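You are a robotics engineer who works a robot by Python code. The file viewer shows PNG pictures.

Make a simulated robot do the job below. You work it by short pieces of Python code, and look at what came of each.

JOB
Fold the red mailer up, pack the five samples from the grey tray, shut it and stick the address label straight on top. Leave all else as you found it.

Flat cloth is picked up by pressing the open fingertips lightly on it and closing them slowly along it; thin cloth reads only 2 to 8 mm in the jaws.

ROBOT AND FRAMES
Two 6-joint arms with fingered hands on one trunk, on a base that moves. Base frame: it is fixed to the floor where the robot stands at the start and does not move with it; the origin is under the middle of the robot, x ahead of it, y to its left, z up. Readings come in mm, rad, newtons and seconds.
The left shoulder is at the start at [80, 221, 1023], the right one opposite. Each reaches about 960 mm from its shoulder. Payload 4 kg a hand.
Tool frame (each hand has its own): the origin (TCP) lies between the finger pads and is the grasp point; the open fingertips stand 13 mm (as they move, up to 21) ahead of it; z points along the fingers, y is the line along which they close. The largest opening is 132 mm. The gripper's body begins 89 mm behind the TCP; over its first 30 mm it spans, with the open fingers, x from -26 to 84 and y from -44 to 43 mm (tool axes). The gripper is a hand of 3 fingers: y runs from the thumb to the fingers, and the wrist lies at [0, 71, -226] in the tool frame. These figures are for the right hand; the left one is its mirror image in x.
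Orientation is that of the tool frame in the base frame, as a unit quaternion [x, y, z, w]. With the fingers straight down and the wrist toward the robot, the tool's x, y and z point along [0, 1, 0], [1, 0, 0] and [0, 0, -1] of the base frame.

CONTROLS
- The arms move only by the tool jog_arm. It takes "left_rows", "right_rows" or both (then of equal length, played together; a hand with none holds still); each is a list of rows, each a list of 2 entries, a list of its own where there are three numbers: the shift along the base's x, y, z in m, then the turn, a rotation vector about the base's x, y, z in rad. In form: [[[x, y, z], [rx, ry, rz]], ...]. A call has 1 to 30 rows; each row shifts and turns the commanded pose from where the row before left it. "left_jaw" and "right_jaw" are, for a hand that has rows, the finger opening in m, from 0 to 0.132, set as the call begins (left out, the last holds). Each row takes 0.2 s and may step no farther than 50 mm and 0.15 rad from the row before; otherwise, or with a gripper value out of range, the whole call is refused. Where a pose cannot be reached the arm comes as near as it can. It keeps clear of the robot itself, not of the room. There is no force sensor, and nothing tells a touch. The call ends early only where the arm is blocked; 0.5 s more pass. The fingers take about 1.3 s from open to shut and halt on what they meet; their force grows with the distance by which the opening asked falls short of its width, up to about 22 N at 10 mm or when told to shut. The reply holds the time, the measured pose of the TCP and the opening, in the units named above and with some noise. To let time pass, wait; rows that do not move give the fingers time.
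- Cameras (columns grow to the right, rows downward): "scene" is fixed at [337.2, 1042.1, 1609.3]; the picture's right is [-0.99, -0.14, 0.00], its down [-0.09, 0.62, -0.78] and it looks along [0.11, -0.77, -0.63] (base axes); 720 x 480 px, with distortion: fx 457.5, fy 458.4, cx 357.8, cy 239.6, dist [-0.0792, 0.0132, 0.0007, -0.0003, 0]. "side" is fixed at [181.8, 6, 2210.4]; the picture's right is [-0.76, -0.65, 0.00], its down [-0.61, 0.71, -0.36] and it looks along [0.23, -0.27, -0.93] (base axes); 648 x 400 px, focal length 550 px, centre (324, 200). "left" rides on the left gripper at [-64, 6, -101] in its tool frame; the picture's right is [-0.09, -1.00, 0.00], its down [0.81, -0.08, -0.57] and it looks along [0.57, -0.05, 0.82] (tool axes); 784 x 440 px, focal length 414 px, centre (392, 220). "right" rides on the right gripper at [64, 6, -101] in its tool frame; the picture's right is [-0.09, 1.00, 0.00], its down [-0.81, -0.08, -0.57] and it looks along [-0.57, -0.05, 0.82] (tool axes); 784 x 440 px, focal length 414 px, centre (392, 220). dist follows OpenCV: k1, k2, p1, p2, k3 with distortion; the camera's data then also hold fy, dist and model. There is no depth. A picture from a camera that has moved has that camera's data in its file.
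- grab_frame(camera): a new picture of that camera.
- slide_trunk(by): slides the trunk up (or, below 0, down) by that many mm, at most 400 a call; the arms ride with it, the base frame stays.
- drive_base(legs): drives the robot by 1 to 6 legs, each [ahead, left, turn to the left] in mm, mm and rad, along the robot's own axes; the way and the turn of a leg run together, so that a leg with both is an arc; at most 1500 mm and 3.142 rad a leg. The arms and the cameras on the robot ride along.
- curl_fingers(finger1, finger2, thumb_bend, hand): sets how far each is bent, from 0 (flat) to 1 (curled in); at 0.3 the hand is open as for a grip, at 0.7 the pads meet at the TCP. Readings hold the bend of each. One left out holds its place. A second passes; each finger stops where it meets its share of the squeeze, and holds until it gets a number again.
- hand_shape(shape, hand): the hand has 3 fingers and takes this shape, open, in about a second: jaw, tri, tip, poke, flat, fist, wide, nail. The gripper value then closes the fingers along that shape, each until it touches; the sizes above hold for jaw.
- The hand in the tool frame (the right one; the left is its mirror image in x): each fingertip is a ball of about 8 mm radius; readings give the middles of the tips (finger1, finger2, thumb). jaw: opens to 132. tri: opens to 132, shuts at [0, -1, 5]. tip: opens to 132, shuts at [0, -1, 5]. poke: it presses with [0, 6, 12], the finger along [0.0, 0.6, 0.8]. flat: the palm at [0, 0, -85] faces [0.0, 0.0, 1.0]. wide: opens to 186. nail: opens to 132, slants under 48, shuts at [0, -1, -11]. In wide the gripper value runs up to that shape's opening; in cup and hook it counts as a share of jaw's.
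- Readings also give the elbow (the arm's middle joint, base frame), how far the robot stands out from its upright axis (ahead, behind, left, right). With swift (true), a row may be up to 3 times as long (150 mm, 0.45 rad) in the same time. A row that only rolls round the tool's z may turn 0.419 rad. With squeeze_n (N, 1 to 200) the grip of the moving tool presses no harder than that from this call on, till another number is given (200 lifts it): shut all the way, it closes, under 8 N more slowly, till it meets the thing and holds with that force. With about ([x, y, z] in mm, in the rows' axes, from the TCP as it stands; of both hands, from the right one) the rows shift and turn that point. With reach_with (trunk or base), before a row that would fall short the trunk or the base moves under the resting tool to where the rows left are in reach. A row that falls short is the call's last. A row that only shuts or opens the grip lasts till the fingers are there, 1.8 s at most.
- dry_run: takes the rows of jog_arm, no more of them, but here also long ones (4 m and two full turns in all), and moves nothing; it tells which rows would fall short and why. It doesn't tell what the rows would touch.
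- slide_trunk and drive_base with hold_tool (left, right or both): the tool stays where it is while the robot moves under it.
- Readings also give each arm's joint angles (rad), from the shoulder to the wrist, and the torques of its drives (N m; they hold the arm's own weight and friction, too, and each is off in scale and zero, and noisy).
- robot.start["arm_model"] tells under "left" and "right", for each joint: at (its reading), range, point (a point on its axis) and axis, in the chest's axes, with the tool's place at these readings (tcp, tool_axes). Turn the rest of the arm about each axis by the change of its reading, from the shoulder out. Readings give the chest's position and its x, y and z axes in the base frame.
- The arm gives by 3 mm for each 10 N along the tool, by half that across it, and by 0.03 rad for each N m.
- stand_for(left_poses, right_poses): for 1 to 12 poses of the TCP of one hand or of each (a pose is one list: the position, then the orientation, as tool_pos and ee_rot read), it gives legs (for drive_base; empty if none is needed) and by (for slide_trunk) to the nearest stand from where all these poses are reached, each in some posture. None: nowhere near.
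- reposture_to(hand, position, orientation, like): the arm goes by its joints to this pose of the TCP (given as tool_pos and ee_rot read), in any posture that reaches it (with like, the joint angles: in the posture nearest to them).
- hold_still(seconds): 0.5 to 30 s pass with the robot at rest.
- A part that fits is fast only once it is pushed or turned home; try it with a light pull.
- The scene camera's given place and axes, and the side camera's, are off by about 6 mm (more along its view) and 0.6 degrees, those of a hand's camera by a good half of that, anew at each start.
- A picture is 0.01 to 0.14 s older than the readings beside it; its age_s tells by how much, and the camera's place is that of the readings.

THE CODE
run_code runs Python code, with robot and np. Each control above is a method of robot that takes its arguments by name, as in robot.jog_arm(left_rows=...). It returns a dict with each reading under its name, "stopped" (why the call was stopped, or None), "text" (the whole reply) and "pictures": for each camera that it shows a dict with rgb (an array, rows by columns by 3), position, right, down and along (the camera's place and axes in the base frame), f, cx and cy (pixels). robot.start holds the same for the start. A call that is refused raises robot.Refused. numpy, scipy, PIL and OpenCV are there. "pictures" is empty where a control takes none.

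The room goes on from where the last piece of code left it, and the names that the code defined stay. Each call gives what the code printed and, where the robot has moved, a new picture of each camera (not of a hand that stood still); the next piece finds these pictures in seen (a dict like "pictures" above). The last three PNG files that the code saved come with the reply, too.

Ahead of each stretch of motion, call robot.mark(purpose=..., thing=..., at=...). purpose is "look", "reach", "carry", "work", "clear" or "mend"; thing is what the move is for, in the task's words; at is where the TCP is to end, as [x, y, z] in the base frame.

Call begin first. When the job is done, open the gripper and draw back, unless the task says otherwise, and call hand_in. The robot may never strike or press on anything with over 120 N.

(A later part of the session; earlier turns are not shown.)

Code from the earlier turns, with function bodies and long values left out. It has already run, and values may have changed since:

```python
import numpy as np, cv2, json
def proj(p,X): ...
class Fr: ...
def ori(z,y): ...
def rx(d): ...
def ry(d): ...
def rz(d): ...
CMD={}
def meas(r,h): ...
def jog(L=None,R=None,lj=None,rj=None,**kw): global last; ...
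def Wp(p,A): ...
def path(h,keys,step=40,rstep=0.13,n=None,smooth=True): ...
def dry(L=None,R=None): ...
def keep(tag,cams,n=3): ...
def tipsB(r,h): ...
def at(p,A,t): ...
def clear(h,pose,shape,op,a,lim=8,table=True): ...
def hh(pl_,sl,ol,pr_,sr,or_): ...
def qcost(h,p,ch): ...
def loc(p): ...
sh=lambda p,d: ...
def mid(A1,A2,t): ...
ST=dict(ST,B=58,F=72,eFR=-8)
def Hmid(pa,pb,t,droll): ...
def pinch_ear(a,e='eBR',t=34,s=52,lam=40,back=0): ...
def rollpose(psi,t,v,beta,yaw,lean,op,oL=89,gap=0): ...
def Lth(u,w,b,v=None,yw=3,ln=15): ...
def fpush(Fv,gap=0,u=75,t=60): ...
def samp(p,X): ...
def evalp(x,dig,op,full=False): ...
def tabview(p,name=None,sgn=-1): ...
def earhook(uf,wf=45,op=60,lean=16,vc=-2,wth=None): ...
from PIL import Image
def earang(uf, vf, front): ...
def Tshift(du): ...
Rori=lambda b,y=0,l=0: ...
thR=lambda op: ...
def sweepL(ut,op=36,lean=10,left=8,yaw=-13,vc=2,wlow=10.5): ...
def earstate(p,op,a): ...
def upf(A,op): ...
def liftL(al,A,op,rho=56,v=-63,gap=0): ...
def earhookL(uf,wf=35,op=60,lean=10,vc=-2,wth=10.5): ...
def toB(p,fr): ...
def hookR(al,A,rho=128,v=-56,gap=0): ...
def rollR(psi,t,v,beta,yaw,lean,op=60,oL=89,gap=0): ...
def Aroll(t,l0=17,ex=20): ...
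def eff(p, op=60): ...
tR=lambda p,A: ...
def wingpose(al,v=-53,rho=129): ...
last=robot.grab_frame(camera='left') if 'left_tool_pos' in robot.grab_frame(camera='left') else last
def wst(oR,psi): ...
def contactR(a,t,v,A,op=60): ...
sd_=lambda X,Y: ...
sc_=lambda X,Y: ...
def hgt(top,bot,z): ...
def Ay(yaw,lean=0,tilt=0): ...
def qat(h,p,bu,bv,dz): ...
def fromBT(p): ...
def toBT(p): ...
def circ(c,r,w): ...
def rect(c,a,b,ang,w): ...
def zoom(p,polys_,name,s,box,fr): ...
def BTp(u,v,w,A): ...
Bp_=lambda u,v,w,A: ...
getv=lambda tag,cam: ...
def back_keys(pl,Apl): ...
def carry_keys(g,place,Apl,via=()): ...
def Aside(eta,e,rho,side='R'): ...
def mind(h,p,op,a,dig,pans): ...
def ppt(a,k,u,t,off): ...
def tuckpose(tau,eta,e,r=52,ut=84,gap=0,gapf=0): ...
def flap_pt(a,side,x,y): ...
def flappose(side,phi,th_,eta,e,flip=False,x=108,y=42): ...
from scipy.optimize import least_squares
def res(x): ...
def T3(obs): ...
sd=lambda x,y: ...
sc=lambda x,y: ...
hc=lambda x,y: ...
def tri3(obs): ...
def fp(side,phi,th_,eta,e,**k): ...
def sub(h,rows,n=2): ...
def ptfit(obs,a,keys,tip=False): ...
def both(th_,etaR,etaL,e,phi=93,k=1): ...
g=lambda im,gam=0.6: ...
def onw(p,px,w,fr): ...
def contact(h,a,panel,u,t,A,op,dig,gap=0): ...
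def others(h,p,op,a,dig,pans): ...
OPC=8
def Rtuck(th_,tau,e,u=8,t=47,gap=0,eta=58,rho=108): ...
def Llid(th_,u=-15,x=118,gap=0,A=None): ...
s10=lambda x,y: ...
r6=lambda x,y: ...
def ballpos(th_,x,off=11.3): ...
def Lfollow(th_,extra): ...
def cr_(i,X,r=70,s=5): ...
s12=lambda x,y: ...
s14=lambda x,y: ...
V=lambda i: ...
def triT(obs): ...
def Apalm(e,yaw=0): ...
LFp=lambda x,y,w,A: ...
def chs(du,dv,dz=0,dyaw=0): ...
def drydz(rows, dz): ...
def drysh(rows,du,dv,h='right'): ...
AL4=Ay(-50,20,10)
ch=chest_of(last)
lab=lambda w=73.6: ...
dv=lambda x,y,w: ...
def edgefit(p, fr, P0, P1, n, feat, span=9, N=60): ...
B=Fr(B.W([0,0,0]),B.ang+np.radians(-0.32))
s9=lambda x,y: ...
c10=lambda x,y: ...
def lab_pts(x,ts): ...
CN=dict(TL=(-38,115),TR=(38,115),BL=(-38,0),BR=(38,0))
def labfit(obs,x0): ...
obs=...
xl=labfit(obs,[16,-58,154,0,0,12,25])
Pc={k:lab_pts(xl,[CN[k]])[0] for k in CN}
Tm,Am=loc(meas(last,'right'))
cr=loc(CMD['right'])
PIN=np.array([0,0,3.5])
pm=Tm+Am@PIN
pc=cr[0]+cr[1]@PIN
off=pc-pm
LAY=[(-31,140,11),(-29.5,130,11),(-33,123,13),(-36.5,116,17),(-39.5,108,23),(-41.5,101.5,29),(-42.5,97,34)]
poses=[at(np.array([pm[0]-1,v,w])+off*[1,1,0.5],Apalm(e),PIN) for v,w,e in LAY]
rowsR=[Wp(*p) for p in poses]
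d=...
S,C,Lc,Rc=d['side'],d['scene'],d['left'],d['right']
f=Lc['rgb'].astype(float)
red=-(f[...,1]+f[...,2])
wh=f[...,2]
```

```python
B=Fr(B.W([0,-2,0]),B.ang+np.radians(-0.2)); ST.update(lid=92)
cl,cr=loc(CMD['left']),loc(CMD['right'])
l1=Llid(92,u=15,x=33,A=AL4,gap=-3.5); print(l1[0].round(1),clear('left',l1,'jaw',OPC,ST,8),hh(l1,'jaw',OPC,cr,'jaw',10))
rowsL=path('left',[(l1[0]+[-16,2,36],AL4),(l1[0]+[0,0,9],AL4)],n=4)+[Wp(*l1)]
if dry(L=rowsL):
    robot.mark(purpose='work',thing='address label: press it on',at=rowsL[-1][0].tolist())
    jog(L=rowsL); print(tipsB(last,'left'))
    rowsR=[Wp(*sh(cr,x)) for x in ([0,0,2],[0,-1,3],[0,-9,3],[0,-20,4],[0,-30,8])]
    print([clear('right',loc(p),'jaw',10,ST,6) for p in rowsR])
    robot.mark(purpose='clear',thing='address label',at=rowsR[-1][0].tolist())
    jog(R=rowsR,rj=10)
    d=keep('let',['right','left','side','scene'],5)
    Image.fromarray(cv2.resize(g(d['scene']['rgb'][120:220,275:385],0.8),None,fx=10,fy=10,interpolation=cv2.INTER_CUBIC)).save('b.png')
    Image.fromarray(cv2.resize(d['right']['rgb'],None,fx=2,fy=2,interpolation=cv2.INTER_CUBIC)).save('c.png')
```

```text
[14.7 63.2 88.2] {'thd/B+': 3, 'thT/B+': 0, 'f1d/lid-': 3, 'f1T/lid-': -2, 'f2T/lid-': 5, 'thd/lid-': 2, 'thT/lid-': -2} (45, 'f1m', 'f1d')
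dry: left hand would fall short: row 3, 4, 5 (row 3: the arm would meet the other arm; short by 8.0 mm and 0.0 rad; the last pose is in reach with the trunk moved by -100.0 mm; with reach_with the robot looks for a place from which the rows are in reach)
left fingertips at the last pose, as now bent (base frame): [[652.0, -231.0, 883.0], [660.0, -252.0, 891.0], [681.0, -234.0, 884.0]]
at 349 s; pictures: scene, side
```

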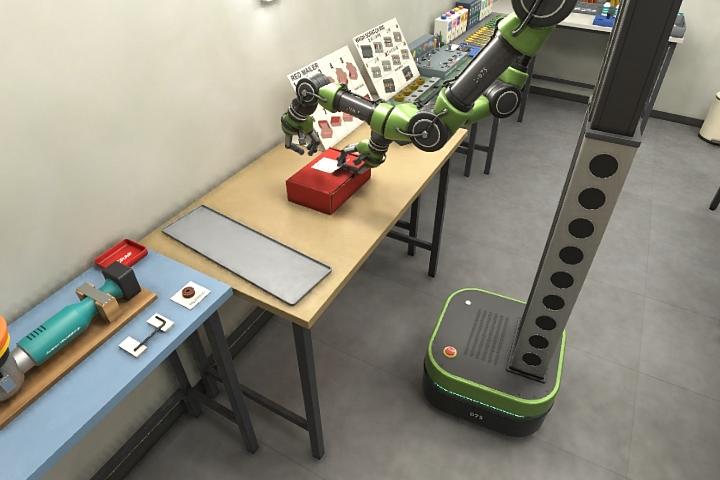

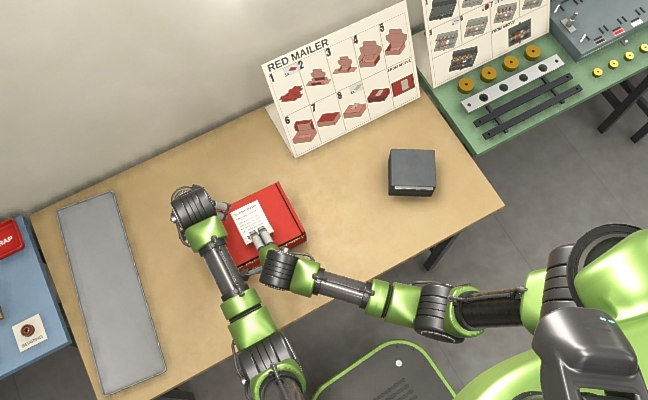

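```python
for A in (Ay(-52,30,10),Ay(-55,34,8),Ay(-45,32,14)):
    l1=Llid(92,u=10,x=36,A=A,gap=-3.5); print(np.round(A[:,2],2),l1[0].round(1),qcost('left',l1,ch)[1].round(),clear('left',l1,'jaw',OPC,ST,8),hh(l1,'jaw',OPC,cr,'jaw',10))
    rowsL=path('left',[(l1[0]+[-16,2,36],mid(AL4,A,0.7)),(l1[0]+[0,0,9],A)],n=4)+[Wp(*l1)]
    dry(L=rowsL)
```

```text
[ 0.49  0.17 -0.85] [ 9.3 59.4 89.8] [  -7.   24.   65.    1.  -48. -132.] {'thd/B+': 6, 'thT/B+': 4, 'f1d/lid-': 2, 'f1T/lid-': -2, 'thd/lid-': 3, 'thT/lid-': 0} (37, 'f1p', 'f1d')
dry: every row is in reach
[ 0.53  0.2  -0.82] [ 9.5 58.9 90.8] [  -6.   22.   67.    6.  -44. -137.] {'thd/B+': 7, 'thT/B+': 5, 'f1d/lid-': 2, 'f1T/lid-': -2, 'thd/lid-': 5, 'thT/lid-': 1} (35, 'f1p', 'f1d')
dry: every row is in reach
[ 0.53  0.19 -0.82] [ 7.4 59.5 89.4] [  -7.   24.   65.    1.  -48. -127.] {'thd/B+': 5, 'thT/B+': 3, 'f1d/lid-': 2, 'f1T/lid-': -2, 'thd/lid-': 2, 'thT/lid-': -1} (36, 'f1p', 'f1d')
dry: every row is in reach
at 349 s; pictures: scene, side
```

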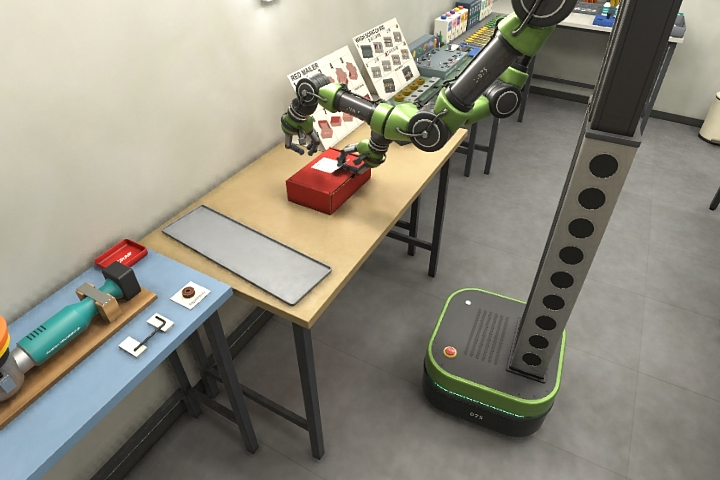

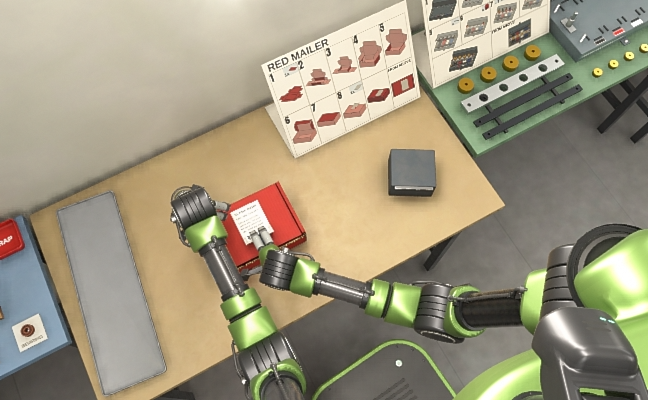

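```python
AL5=Ay(-52,33,7)
l1=Llid(92,u=12,x=35,A=AL5,gap=-3.5); print(clear('left',l1,'jaw',OPC,ST,8))
rowsL=path('left',[(l1[0]+[-16,2,36],mid(AL4,AL5,0.7)),(l1[0]+[0,0,9],AL5)],n=4)+[Wp(*l1)]
if dry(L=rowsL):
    robot.mark(purpose='work',thing='address label: press it on',at=rowsL[-1][0].tolist())
    jog(L=rowsL); print(tipsB(last,'left'))
    rowsR=[Wp(*sh(cr,x)) for x in ([0,0,2],[0,-1,3],[0,-9,3],[0,-20,4],[0,-30,8])]
    print([clear('right',loc(p),'jaw',10,ST,6) for p in rowsR])
    if dry(R=rowsR):
        robot.mark(purpose='clear',thing='address label',at=rowsR[-1][0].tolist())
        jog(R=rowsR,rj=10)
    d=keep('let',['right','left','side','scene'],5)
    Image.fromarray(cv2.resize(g(d['scene']['rgb'][120:220,275:385],0.8),None,fx=10,fy=10,interpolation=cv2.INTER_CUBIC)).save('b.png')
    Image.fromarray(cv2.resize(d['right']['rgb'],None,fx=2,fy=2,interpolation=cv2.INTER_CUBIC)).save('c.png')
```

```text
{'thd/B+': 7, 'thT/B+': 5, 'f1d/lid-': 2, 'f1T/lid-': -2, 'thd/lid-': 5, 'thT/lid-': 2}
dry: every row is in reach
left n 5 at [10.8 59.8 96.2] err [0.1 0.  5.3] rot err [0.001, -0.005, 0.001] w 9.8
["left joints allow a turn about the tool's z of: [0.349, 0.0]"]
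[[ 12.   44.7  86.6]
 [ 28.5  57.3 100.2]
 [  5.7  71.4  91.9]]
[{'thm/F-': 4, 'thm/F+': 3, 'thm/lid-': 5, 'thd/lid-': 5}, {'thm/F-': 6, 'thm/F+': 4}, {'thm/F-': 5, 'thm/F+': 3, 'thd/F+': 6}, {'thd/F-': 5, 'thd/F+': 6}, {}]
dry: every row is in reach
right n 5 at [ 16.5 -72.1 106.3] err [ 2.4 -0.  -1.4] rot err [0.001, 0.002, -0.006] w 10.8
["right joints allow a turn about the tool's z of: [1.745, 0.0]"]
at 352 s; pictures: scene, right, left, side, b.png, c.png
```

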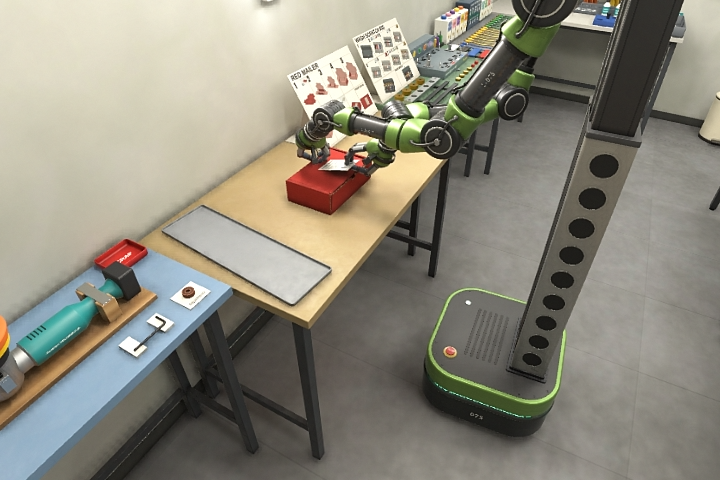

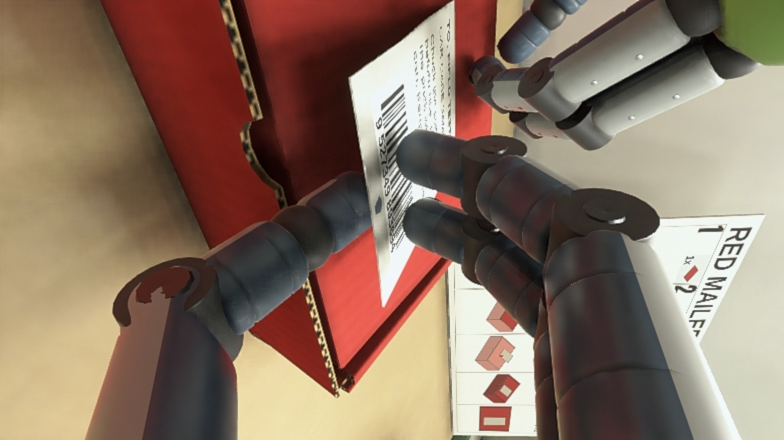

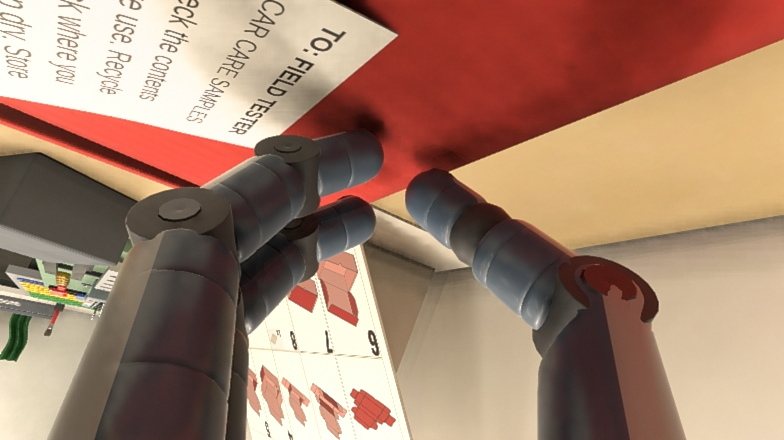

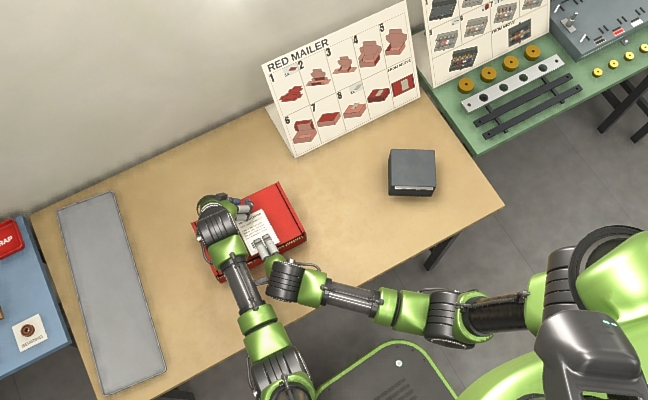

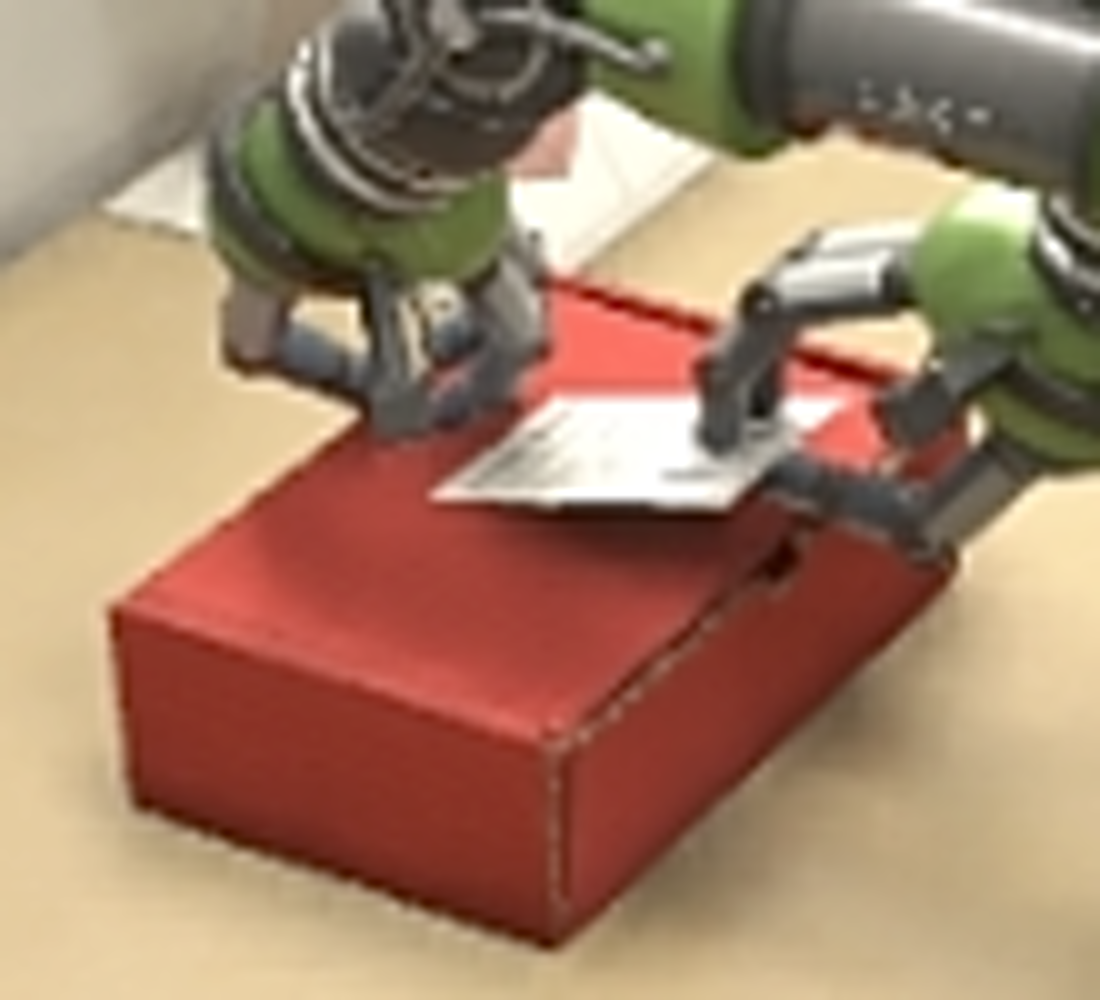

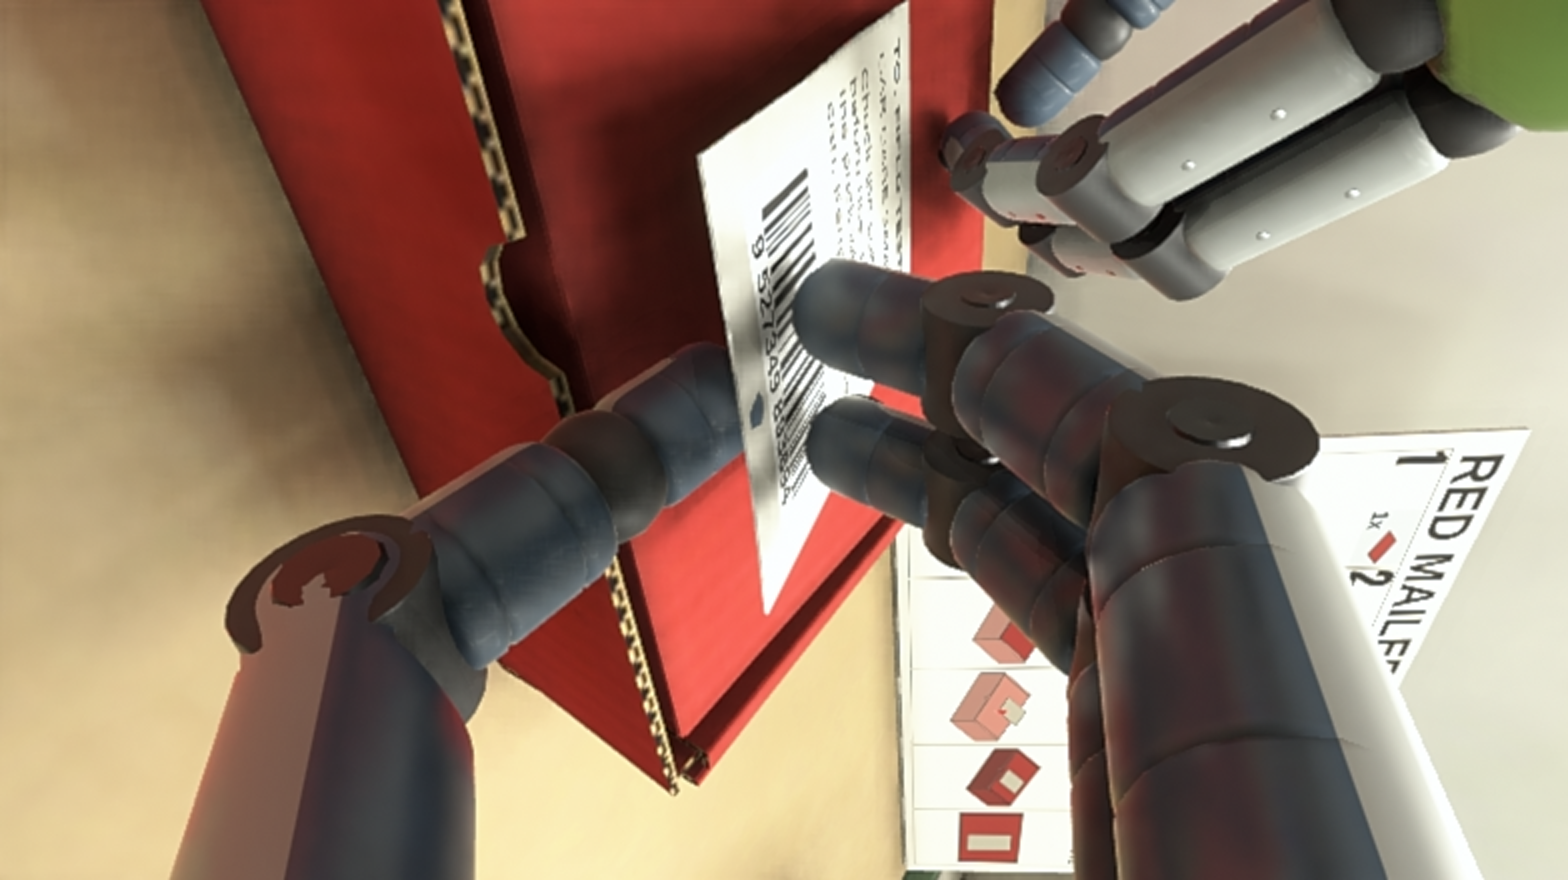

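```python
d=keep('let2',['right','left','side','scene'],10)
S,C,Lc,Rc=d['side'],d['scene'],d['left'],d['right']
Image.fromarray(cv2.resize(g(Rc['rgb'][140:270,320:440],0.6),None,fx=9,fy=9,interpolation=cv2.INTER_CUBIC)).save('a.png')
Image.fromarray(cv2.resize(g(Rc['rgb'][0:150,430:600],0.6),None,fx=7,fy=7,interpolation=cv2.INTER_CUBIC)).save('b.png')
Image.fromarray(cv2.resize(S['rgb'][165:285,200:330],None,fx=9,fy=9,interpolation=cv2.INTER_CUBIC)).save('c.png')
print(last['right_fingertips'],last['right_bend'],tipsB(last,'right'))
print(tri3([(Rc,(455,1)),(Lc,(398,35)),(C,c10(430,497))]),tri3([(Rc,(349,77)),(C,c10(727,510))]),tri3([(Rc,(383,307)),(C,c10(850,397))]))
```

```text
[[12.0, 10.0, 4.2], [-11.4, 11.0, 3.5], [-0.2, -11.3, 2.4]] [0.68, 0.69, 0.67] [[  4.6 -63.  112.3]
 [ 28.  -63.1 113.4]
 [ 16.7 -76.5  95.6]]
(array([-20. ,  32.6,  73.6]), array([-0.9, -0.7, -0.2,  0.5, -0.1, -0.1])) (array([-21.1, -78.3, 103.1]), array([-0.1,  0. , -0.4, -0.7])) (array([ 58.3, -77.4, 101.6]), array([-0. , -0. ,  0.1, -0.2]))
at 352 s; pictures: a.png, b.png, c.png
```

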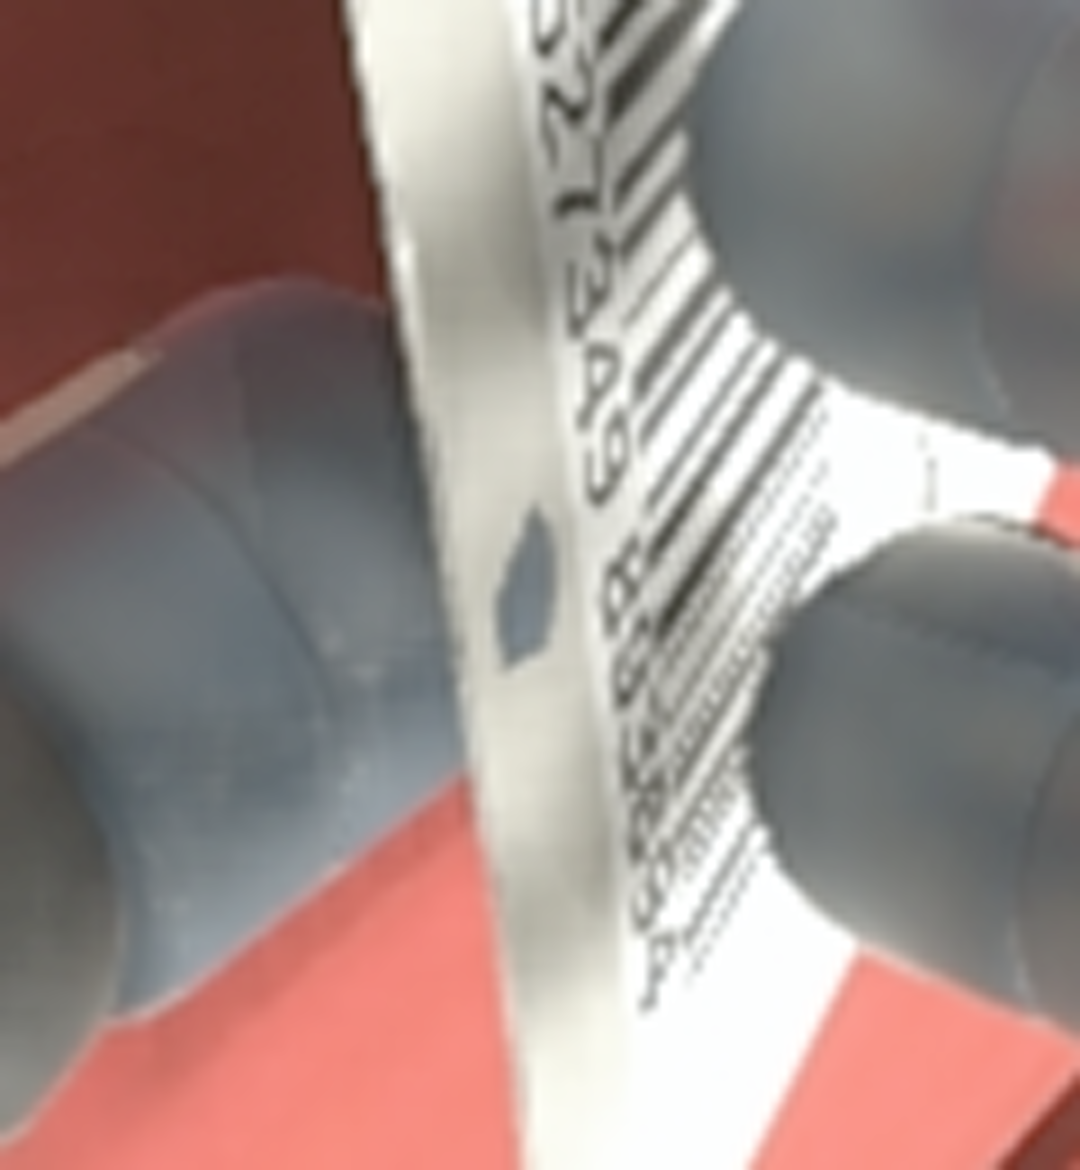

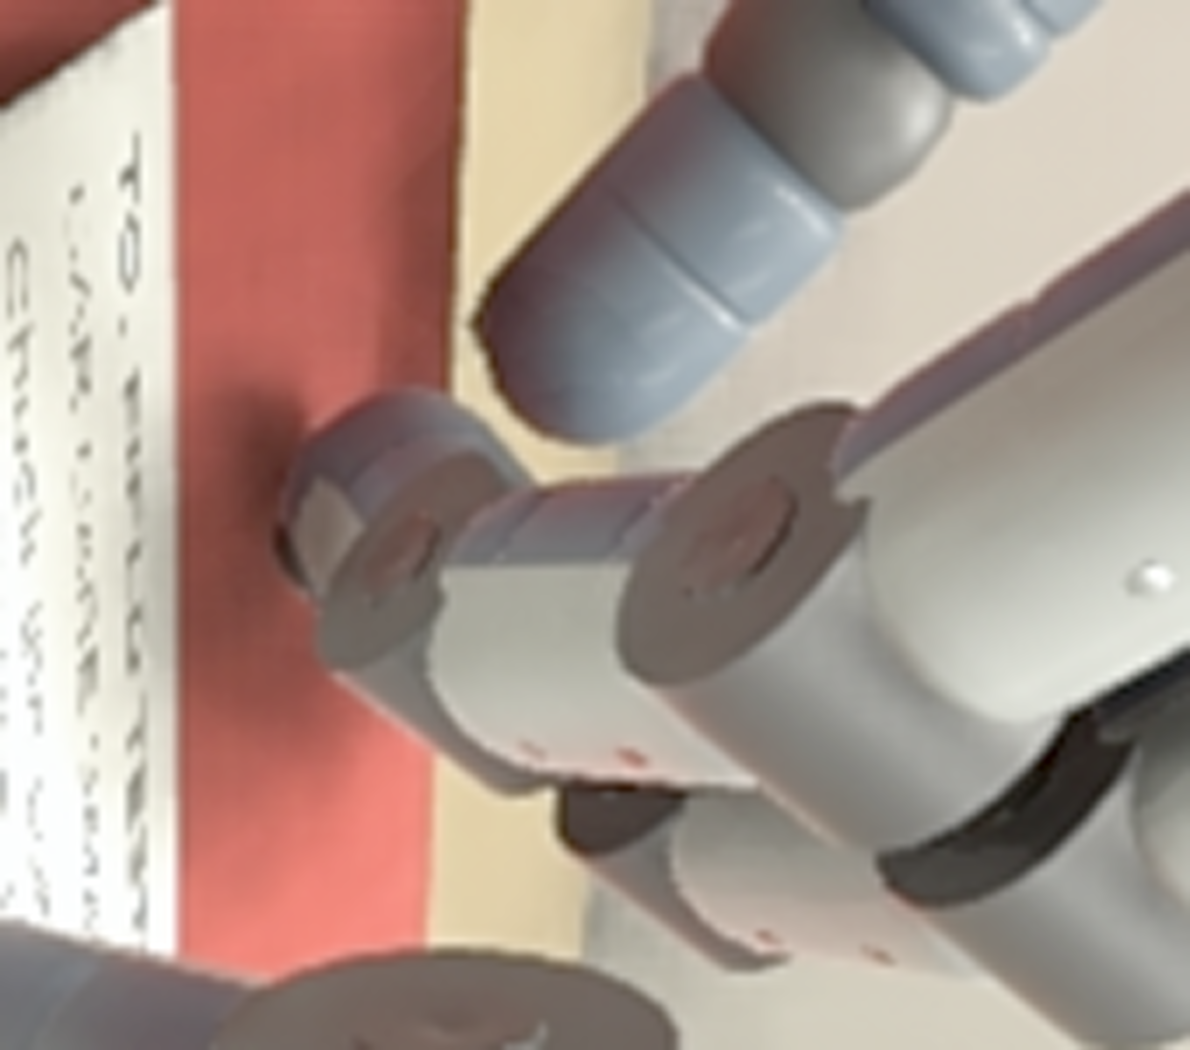

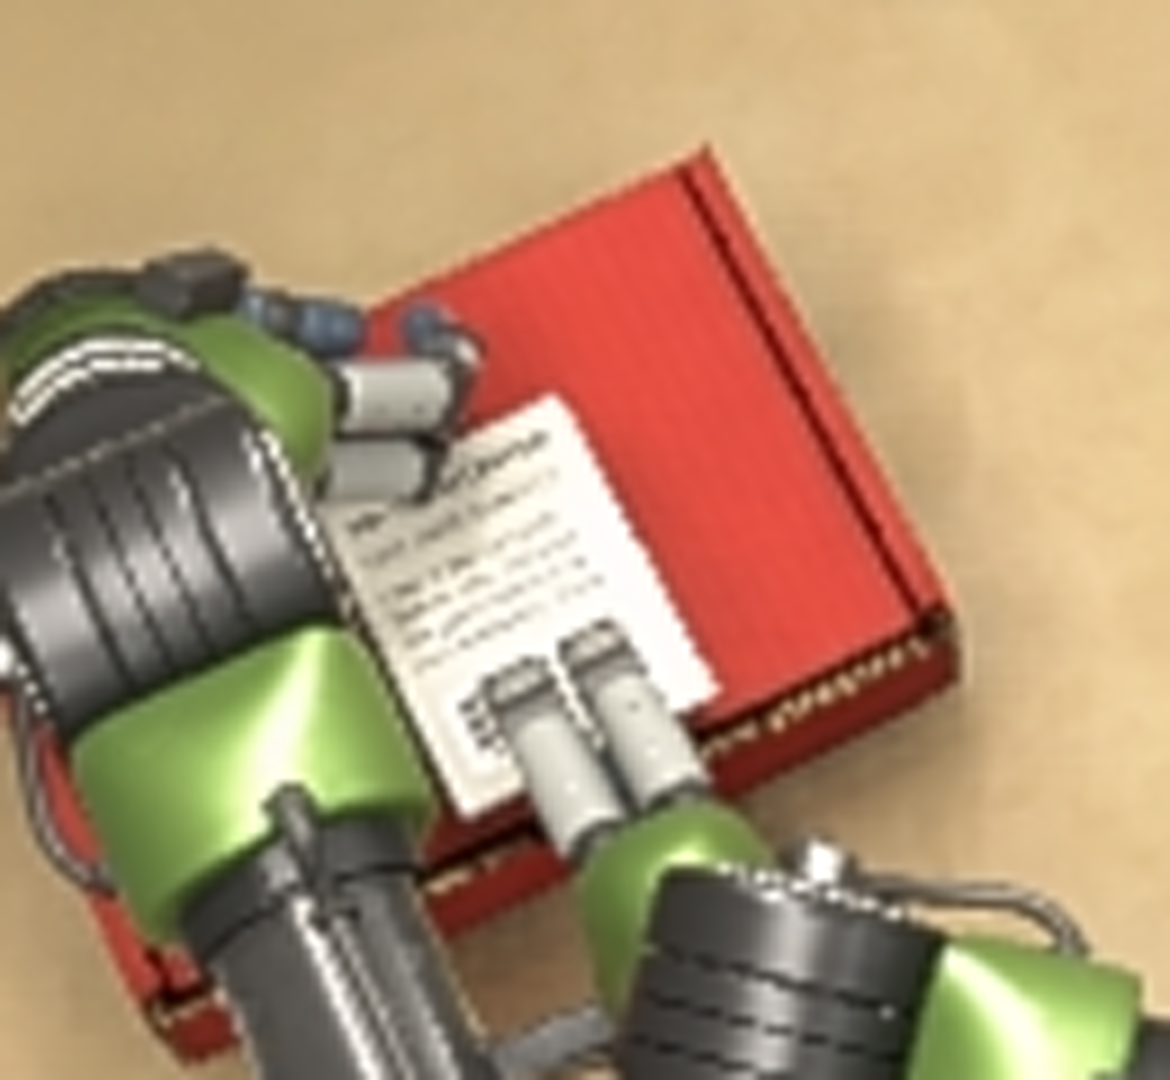

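```python
cl,cr=loc(CMD['left']),loc(CMD['right']); rl=sh(cr,[0,28,-5])
out=[]
for yaw in (10,-10,-25,-40):
  for lean in (-10,0,10):
    for tilt in (50,53):
        A=rz(yaw)@ry(-tilt)@rx(lean)@ori([0,0,-1],[1,0,0]); l=contact('left',ST,'lid',14,36,A,OPC,'th'); c_,q=qcost('left',l,ch)
        print(yaw,lean,tilt,np.round(A[:,2],2),round(c_),q.round().astype(int),hh(l,'jaw',OPC,rl,'jaw',0),clear('left',l,'jaw',OPC,ST,4)) if lean==0 or tilt==53 else None
```

```text
10 -10 53 [ 0.8  -0.03 -0.59] 177 [ -2  49  21  14 -77 -95] (52, 'cam', 'f1m') {'thm/lid-': 1, 'thd/lid-': 1, 'thT/lid-': 2}
10 0 50 [ 0.75  0.13 -0.64] 0 [ -3  37  44  10 -80 -84] (31, 'cam', 'f1m') {'thm/lid-': 3, 'thd/lid-': 1, 'thT/lid-': 1}
10 0 53 [ 0.79  0.14 -0.6 ] 0 [ -2  37  43  13 -79 -86] (33, 'cam', 'f1m') {'thm/lid-': 1, 'thd/lid-': 1, 'thT/lid-': 1}
10 10 53 [ 0.74  0.31 -0.59] 0 [ -3  28  58  12 -77 -77] (13, 'cam', 'f1m') {'thm/lid-': 1, 'thd/lid-': 1, 'thT/lid-': 1}
-10 -10 53 [ 0.74 -0.31 -0.59] 2507 [  -3   51   21   11  -82 -112] (49, 'f1T', 'f2T') {'thm/lid-': 1, 'thd/lid-': 1, 'thT/lid-': 2}
-10 0 50 [ 0.75 -0.13 -0.64] 157 [  -3   50   21   10  -73 -106] (48, 'f1d', 'f2T') {'thm/lid-': 2, 'thd/lid-': 1, 'thT/lid-': 1}
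-10 0 53 [ 0.79 -0.14 -0.6 ] 291 [  -2   50   21   13  -74 -107] (49, 'f1T', 'f2T') {'thm/lid-': 1, 'thd/lid-': 1, 'thT/lid-': 2}
-10 10 53 [ 0.8   0.03 -0.59] 0 [  -2   39   39   14  -74 -100] (46, 'cam', 'f1m') {'thm/lid-': 1, 'thd/lid-': 1, 'thT/lid-': 2}
-25 -10 53 [ 0.64 -0.49 -0.59] 5637 [  -5   52   21    8  -85 -124] (47, 'f1T', 'f2T') {'thm/lid-': 1, 'thd/lid-': 1, 'thT/lid-': 2}
-25 0 50 [ 0.69 -0.32 -0.64] 1374 [  -4   51   21    9  -76 -119] (45, 'f1T', 'f2T') {'thm/lid-': 2, 'thd/lid-': 1, 'thT/lid-': 1}
-25 0 53 [ 0.72 -0.34 -0.6 ] 1954 [  -3   51   21   12  -78 -120] (46, 'f1T', 'f2T') {'thm/lid-': 1, 'thd/lid-': 1, 'thT/lid-': 2}
-25 10 53 [ 0.79 -0.18 -0.59] 222 [  -2   49   21   16  -70 -117] (45, 'f1d', 'f2T') {'thm/lid-': 1, 'thd/lid-': 1, 'thT/lid-': 2}
-40 -10 53 [ 0.49 -0.64 -0.59] 9138 [  -7   53   21    5  -87 -137] (46, 'f1T', 'f2T') {'thm/B-': 4, 'thm/B+': 3, 'thm/lid-': 1, 'thd/lid-': 1, 'thT/lid-': 2}
-40 0 50 [ 0.59 -0.49 -0.64] 3628 [  -6   52   21    8  -79 -132] (44, 'f1T', 'f2T') {'thm/lid-': 2, 'thd/lid-': 1, 'thT/lid-': 1}
-40 0 53 [ 0.61 -0.51 -0.6 ] 4789 [  -5   52   21   10  -81 -133] (44, 'f1T', 'f2T') {'thm/B+': 4, 'thm/lid-': 1, 'thd/lid-': 1, 'thT/lid-': 2}
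-40 10 53 [ 0.71 -0.37 -0.59] 1820 [  -3   51   21   15  -75 -130] (43, 'f1T', 'f2T') {'thm/lid-': 1, 'thd/lid-': 1, 'thT/lid-': 2}
at 352 s; pictures: none, as the robot has not moved
```

```python
def Aback(yaw,tilt=55): return rz(yaw)@ry(-tilt)@ori([0,0,-1],[1,0,0])
def Lback(u,v,yaw,gap=0,tilt=55): return contact('left',ST,'lid',u,79.2-v,Aback(yaw,tilt),OPC,'th',gap)
for yaw in (5,12,20):
    for u,v in ((36,44),(30,44),(36,2),(36,-36)):
        l=Lback(u,v,yaw); c_,q=qcost('left',l,ch); print(yaw,u,v,l[0].round(),round(c_),q.round().astype(int),hh(l,'jaw',OPC,rl,'jaw',0),clear('left',l,'jaw',OPC,ST,3))
```

```text
5 36 44 [40. 45. 99.] 0 [ -3  41  35  15 -76 -91] (25, 'cam', 'f1m') {'thm/lid-': 1, 'thd/lid-': 1, 'thT/lid-': 2}
5 30 44 [34. 45. 99.] 0 [ -3  41  35  15 -76 -92] (30, 'cam', 'f1m') {'thm/lid-': 1, 'thd/lid-': 1, 'thT/lid-': 2}
5 36 2 [40.  3. 98.] 0 [ -3  30  55  15 -84 -89] (10, 'cam', 'f1p') {'thm/lid-': 1, 'thd/lid-': 1, 'thT/lid-': 2}
5 36 -36 [ 40. -35.  97.] 0 [ -3  22  67  15 -88 -88] (-23, 'cam', 'cam') {'thm/lid-': 1, 'thd/lid-': 1, 'thT/lid-': 2}
12 36 44 [40. 45. 99.] 0 [ -4  36  45  15 -78 -83] (14, 'cam', 'f1m') {'thm/lid-': 1, 'thd/lid-': 1, 'thT/lid-': 2}
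12 30 44 [34. 45. 99.] 0 [ -3  36  45  15 -78 -83] (19, 'cam', 'f1m') {'thm/lid-': 1, 'thd/lid-': 1, 'thT/lid-': 2}
12 36 2 [40.  3. 98.] 0 [ -3  26  60  15 -84 -81] (0, 'cam', 'f1p') {'thm/lid-': 1, 'thd/lid-': 1, 'thT/lid-': 2}
12 36 -36 [ 40. -35.  97.] 0 [ -3  19  71  15 -88 -81] (-27, 'cam', 'cam') {'thm/lid-': 1, 'thd/lid-': 1, 'thT/lid-': 2}
20 36 44 [40. 46. 99.] 0 [ -4  31  53  14 -79 -74] (2, 'cam', 'f1m') {'thm/lid-': 1, 'thd/lid-': 1, 'thT/lid-': 2}
20 30 44 [34. 46. 99.] 0 [ -3  31  53  14 -79 -74] (6, 'cam', 'f1m') {'thm/lid-': 1, 'thd/lid-': 1, 'thT/lid-': 2}
20 36 2 [40.  4. 98.] 0 [ -4  23  66  14 -84 -73] (-12, 'cam', 'f1p') {'thm/lid-': 1, 'thd/lid-': 1, 'thT/lid-': 2}
20 36 -36 [ 40. -34.  97.] 0 [ -4  16  76  14 -87 -72] (-24, 'cam', 'cam') {'thm/lid-': 1, 'thd/lid-': 1, 'thT/lid-': 2}
at 352 s; pictures: none, as the robot has not moved
```

```python
YB=4
lh=Lback(30,44,YB,gap=16)
rowsL=path('left',[sh(cl,[0,0,16]),(lh[0]*0.6+cl[0]*0.4+[0,0,12],mid(cl[1],lh[1],0.6)),lh],step=20,rstep=0.14)
n=len(rowsL); print(n)
mv=[[0,7,0],[0,15,-1.5],[0,22,-3.5],[0,27.5,-5]]
rowsR=[CMD['right']]*(n-len(mv))+[Wp(*sh(cr,x)) for x in mv]
print([min(list(clear('left',loc(p),'jaw',OPC,ST,30).values())+[30]) for p in rowsL],[hh(loc(l),'jaw',OPC,loc(r),'jaw',0)[0] for l,r in zip(rowsL,rowsR)],clear('right',loc(rowsR[-1]),'jaw',0,ST,12))
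if dry(rowsL,rowsR):
    robot.mark(purpose='mend',thing='address label: back to the middle of the lid',at=rowsR[-1][0].tolist())
    jog(rowsL,rowsR,rj=0)
    d=keep('relaid',['right','left','side','scene'],5)
    Image.fromarray(cv2.resize(d['side']['rgb'][165:285,200:330],None,fx=9,fy=9,interpolation=cv2.INTER_CUBIC)).save('a.png')
    Image.fromarray(np.vstack([d['left']['rgb'],d['right']['rgb']])).save('c.png')
    print(tipsB(last,'right'),tipsB(last,'left')); rL2=last
```

```text
10
[14, 19, 21, 22, 23, 22, 22, 21, 20, 17] [67, 70, 73, 71, 67, 64, 56, 50, 44, 39] {'thm/F-': 9, 'thm/F+': 7, 'thm/lid-': 10, 'thd/lid-': 10, 'thT/lid-': 11, 'thm/tuck+': 11}
dry: every row is in reach
left n 10 at [ 33.5  43.7 116.1] err [-0.7 -0.5  0.9] rot err [-0.001, 0.005, -0.0] w 9.3
right n 10 at [ 15.7 -45.  101.8] err [ 1.6 -0.4 -0.9] rot err [0.001, 0.002, -0.006] w 4.6
["left joints allow a turn about the tool's z of: [1.222, -0.349]", "right joints allow a turn about the tool's z of: [1.745, -4.014]"]
[[  3.5 -41.3 101.6]
 [ 28.1 -40.5 102.2]
 [ 15.9 -49.3  94.3]] [[ 45.2  31.7 123.7]
 [ 43.9  57.  123.3]
 [ 29.2  43.6 103.5]]
at 355 s; pictures: scene, right, left, side, a.png, c.png
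```

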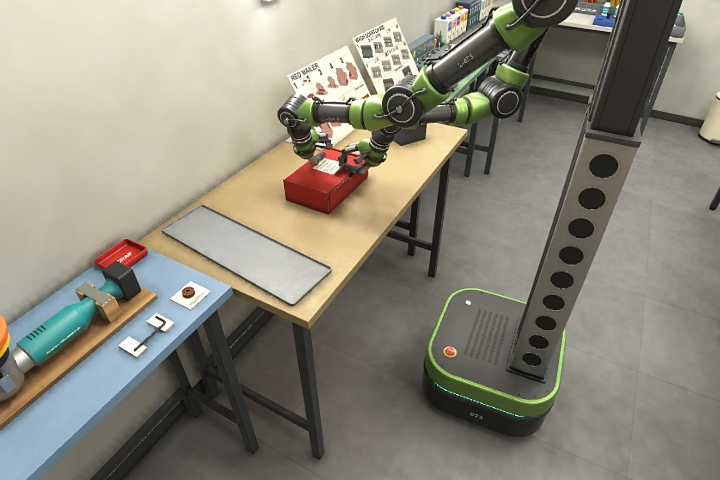

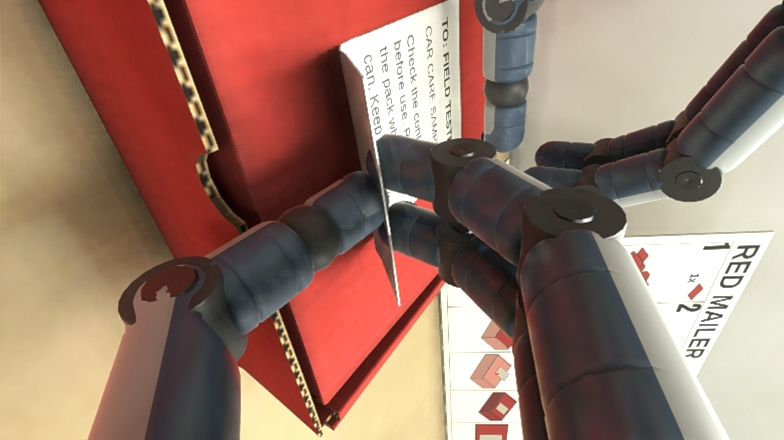

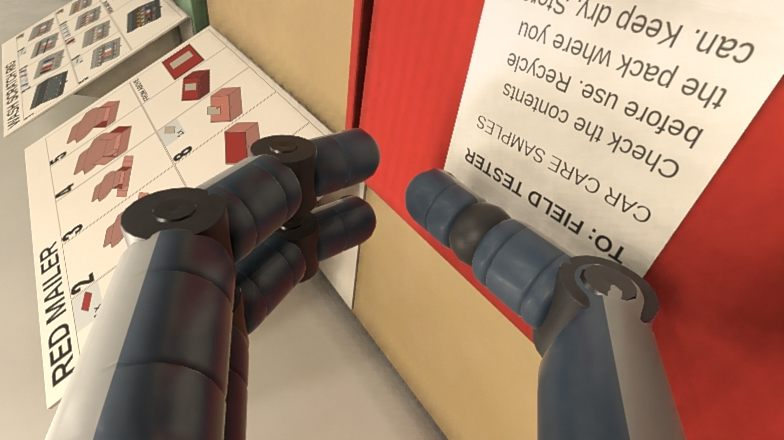

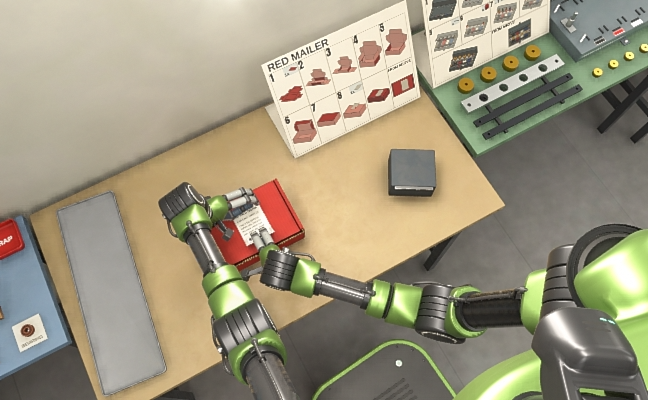

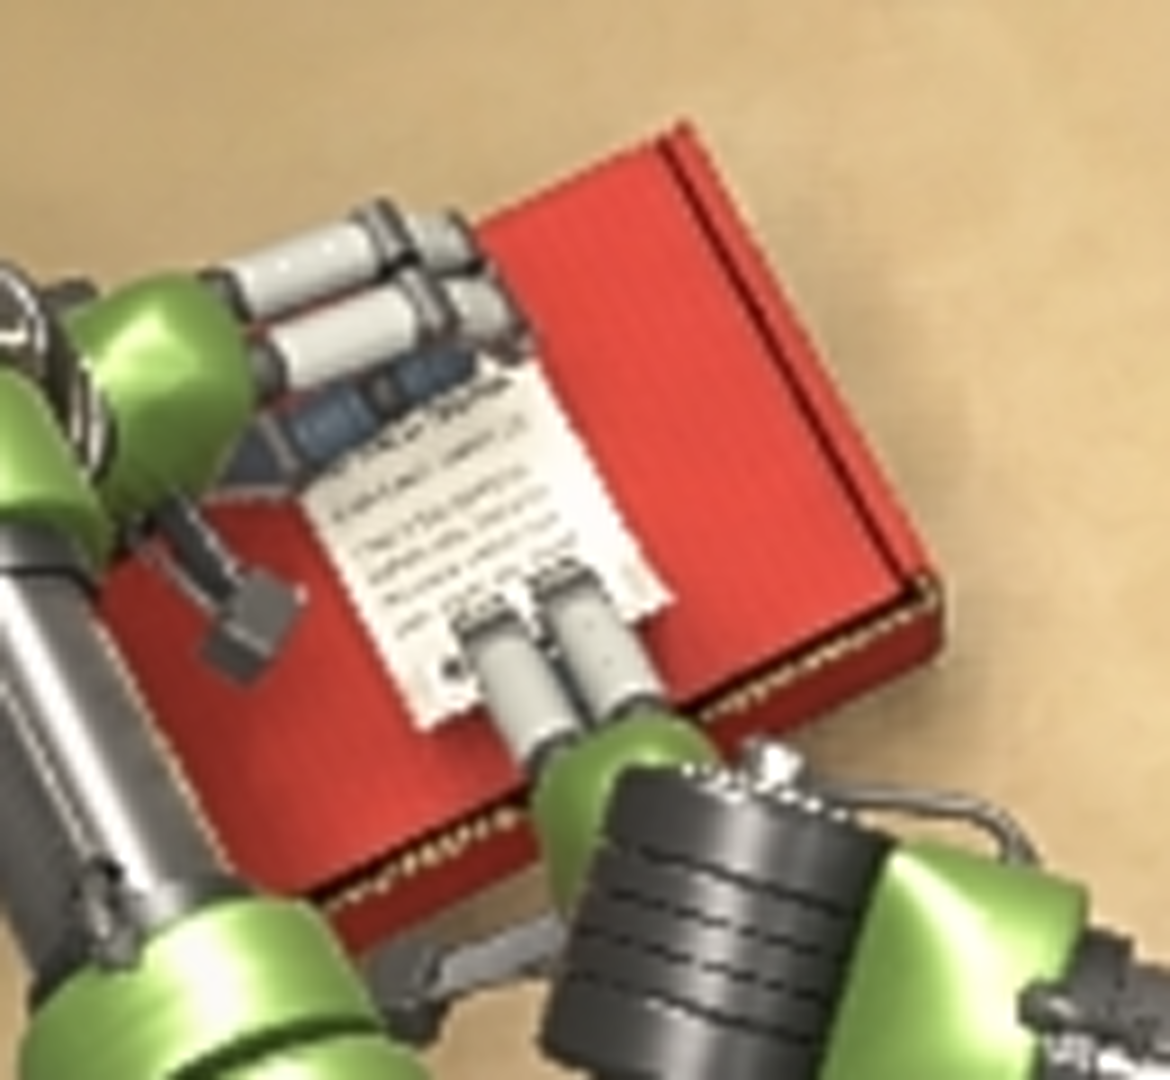

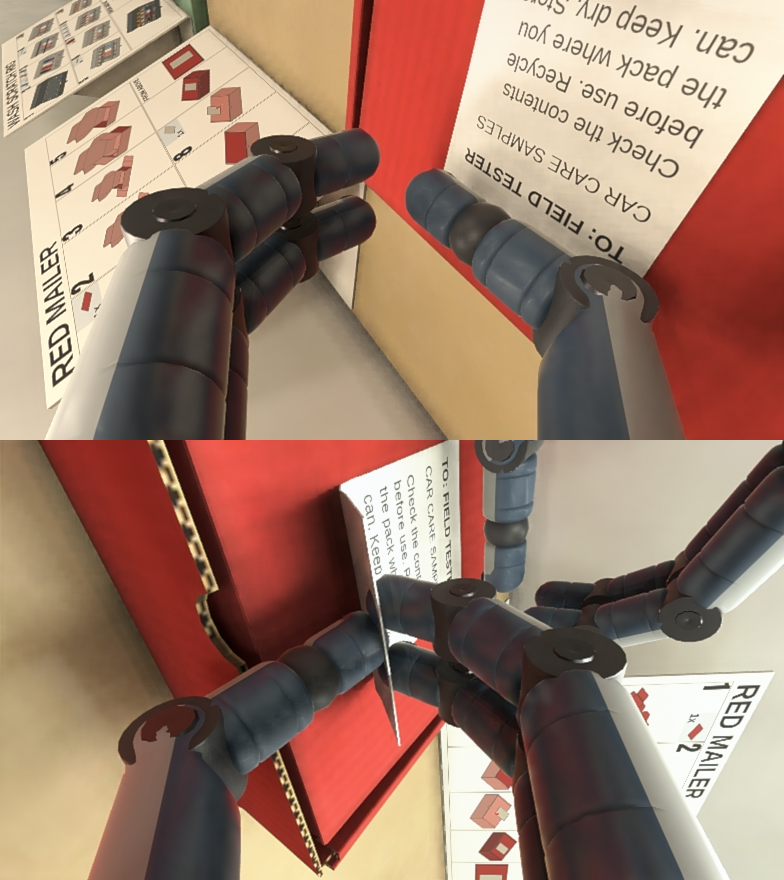

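```python
S,C,Lc,Rc=d['side'],d['scene'],d['left'],d['right']
f=S['rgb'].astype(float); red=-(f[...,1]+f[...,2]); wh=f[...,2]
print('box back',edgefit(S,B,(65,88,77),(110,88,77),(0,1,0),red,6),'front bottom',edgefit(S,B,(80,-70,0),(118,-70,0),(0,-1,0),red,7),edgefit(S,B,(-85,-70,0),(-20,-70,0),(0,-1,0),red,7))
dark=f[...,0]
print('gap line',edgefit(S,B,(112,-55,74),(112,80,76.5),(1,0,0),dark,4),'(before:',edgefit(getv('let2','side'),B,(112,-65,74),(112,70,76.5),(1,0,0),getv('let2','side')['rgb'].astype(float)[...,0],4),')')
print('label left',edgefit(S,B,(-21,-8,75),(-21,35,76.2),(-1,0,0),wh,6),'right',edgefit(S,B,(56,-8,75),(56,40,76.2),(1,0,0),wh,6))
f=Lc['rgb'].astype(float); whl=f[...,2]
print('L cam label left',edgefit(Lc,B,(-21,5,75),(-21,45,76.2),(-1,0,0),whl,6),'right',edgefit(Lc,B,(56,5,75),(56,45,76.2),(1,0,0),whl,6),'lid right edge',edgefit(Lc,B,(113,5,75),(113,45,76.2),(1,0,0),f[...,0],5))
f=Rc['rgb'].astype(float)
print('R cam label far',edgefit(Rc,B,(-15,56,76.3),(15,56,76.3),(0,1,0),f[...,2],12))
print('kink',tri3([(Rc,(338,47)),(C,c10(555,530))]),'BL',tri3([(Rc,(373,120)),(S,s9(422,733))]),'BR',tri3([(Rc,(399,305)),(S,s9(676,600))]))
Image.fromarray(cv2.resize(g(C['rgb'][120:220,275:385],0.8),None,fx=10,fy=10,interpolation=cv2.INTER_CUBIC)).save('b.png')
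Image.fromarray(cv2.resize(g(Rc['rgb'][0:320,300:540],0.7),None,fx=4,fy=4,interpolation=cv2.INTER_CUBIC)).save('a.png')
print(last['right_fingertips'],last['right_bend'])
```

```text
box back (np.float64(0.73), np.float64(0.5), np.float64(0.31)) front bottom (np.float64(-0.54), np.float64(-0.68), np.float64(0.19)) (np.float64(0.61), np.float64(-1.06), np.float64(2.48))
gap line (np.float64(0.13), np.float64(-0.42), np.float64(0.15)) (before: (np.float64(0.52), np.float64(0.23), np.float64(0.16)) )
label left (np.float64(4.37), np.float64(1.38), np.float64(0.19)) right (np.float64(-4.12), np.float64(-1.57), np.float64(0.29))
L cam label left (np.float64(2.17), np.float64(-4.02), np.float64(2.67)) right (np.float64(-3.22), np.float64(-1.7), np.float64(0.07)) lid right edge (np.float64(-0.23), np.float64(-0.46), np.float64(0.11))
R cam label far (np.float64(-5.11), np.float64(1.81), np.float64(0.16))
kink (array([-19.7, -19.5,  68.6]), array([ 0.5, -0. ,  1.3,  2.1])) BL (array([-17.2, -60.9, 112.1]), array([ 0.2, -0.6,  3.6,  0.5])) BR (array([ 53.4, -49.9, 104. ]), array([-0.1,  0.1, -0.4, -0.3]))
[[12.2, 1.9, 3.2], [-12.4, 2.9, 3.5], [-0.2, -8.6, 0.6]] [0.73, 0.72, 0.67]
at 355 s; pictures: b.png, a.png
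```

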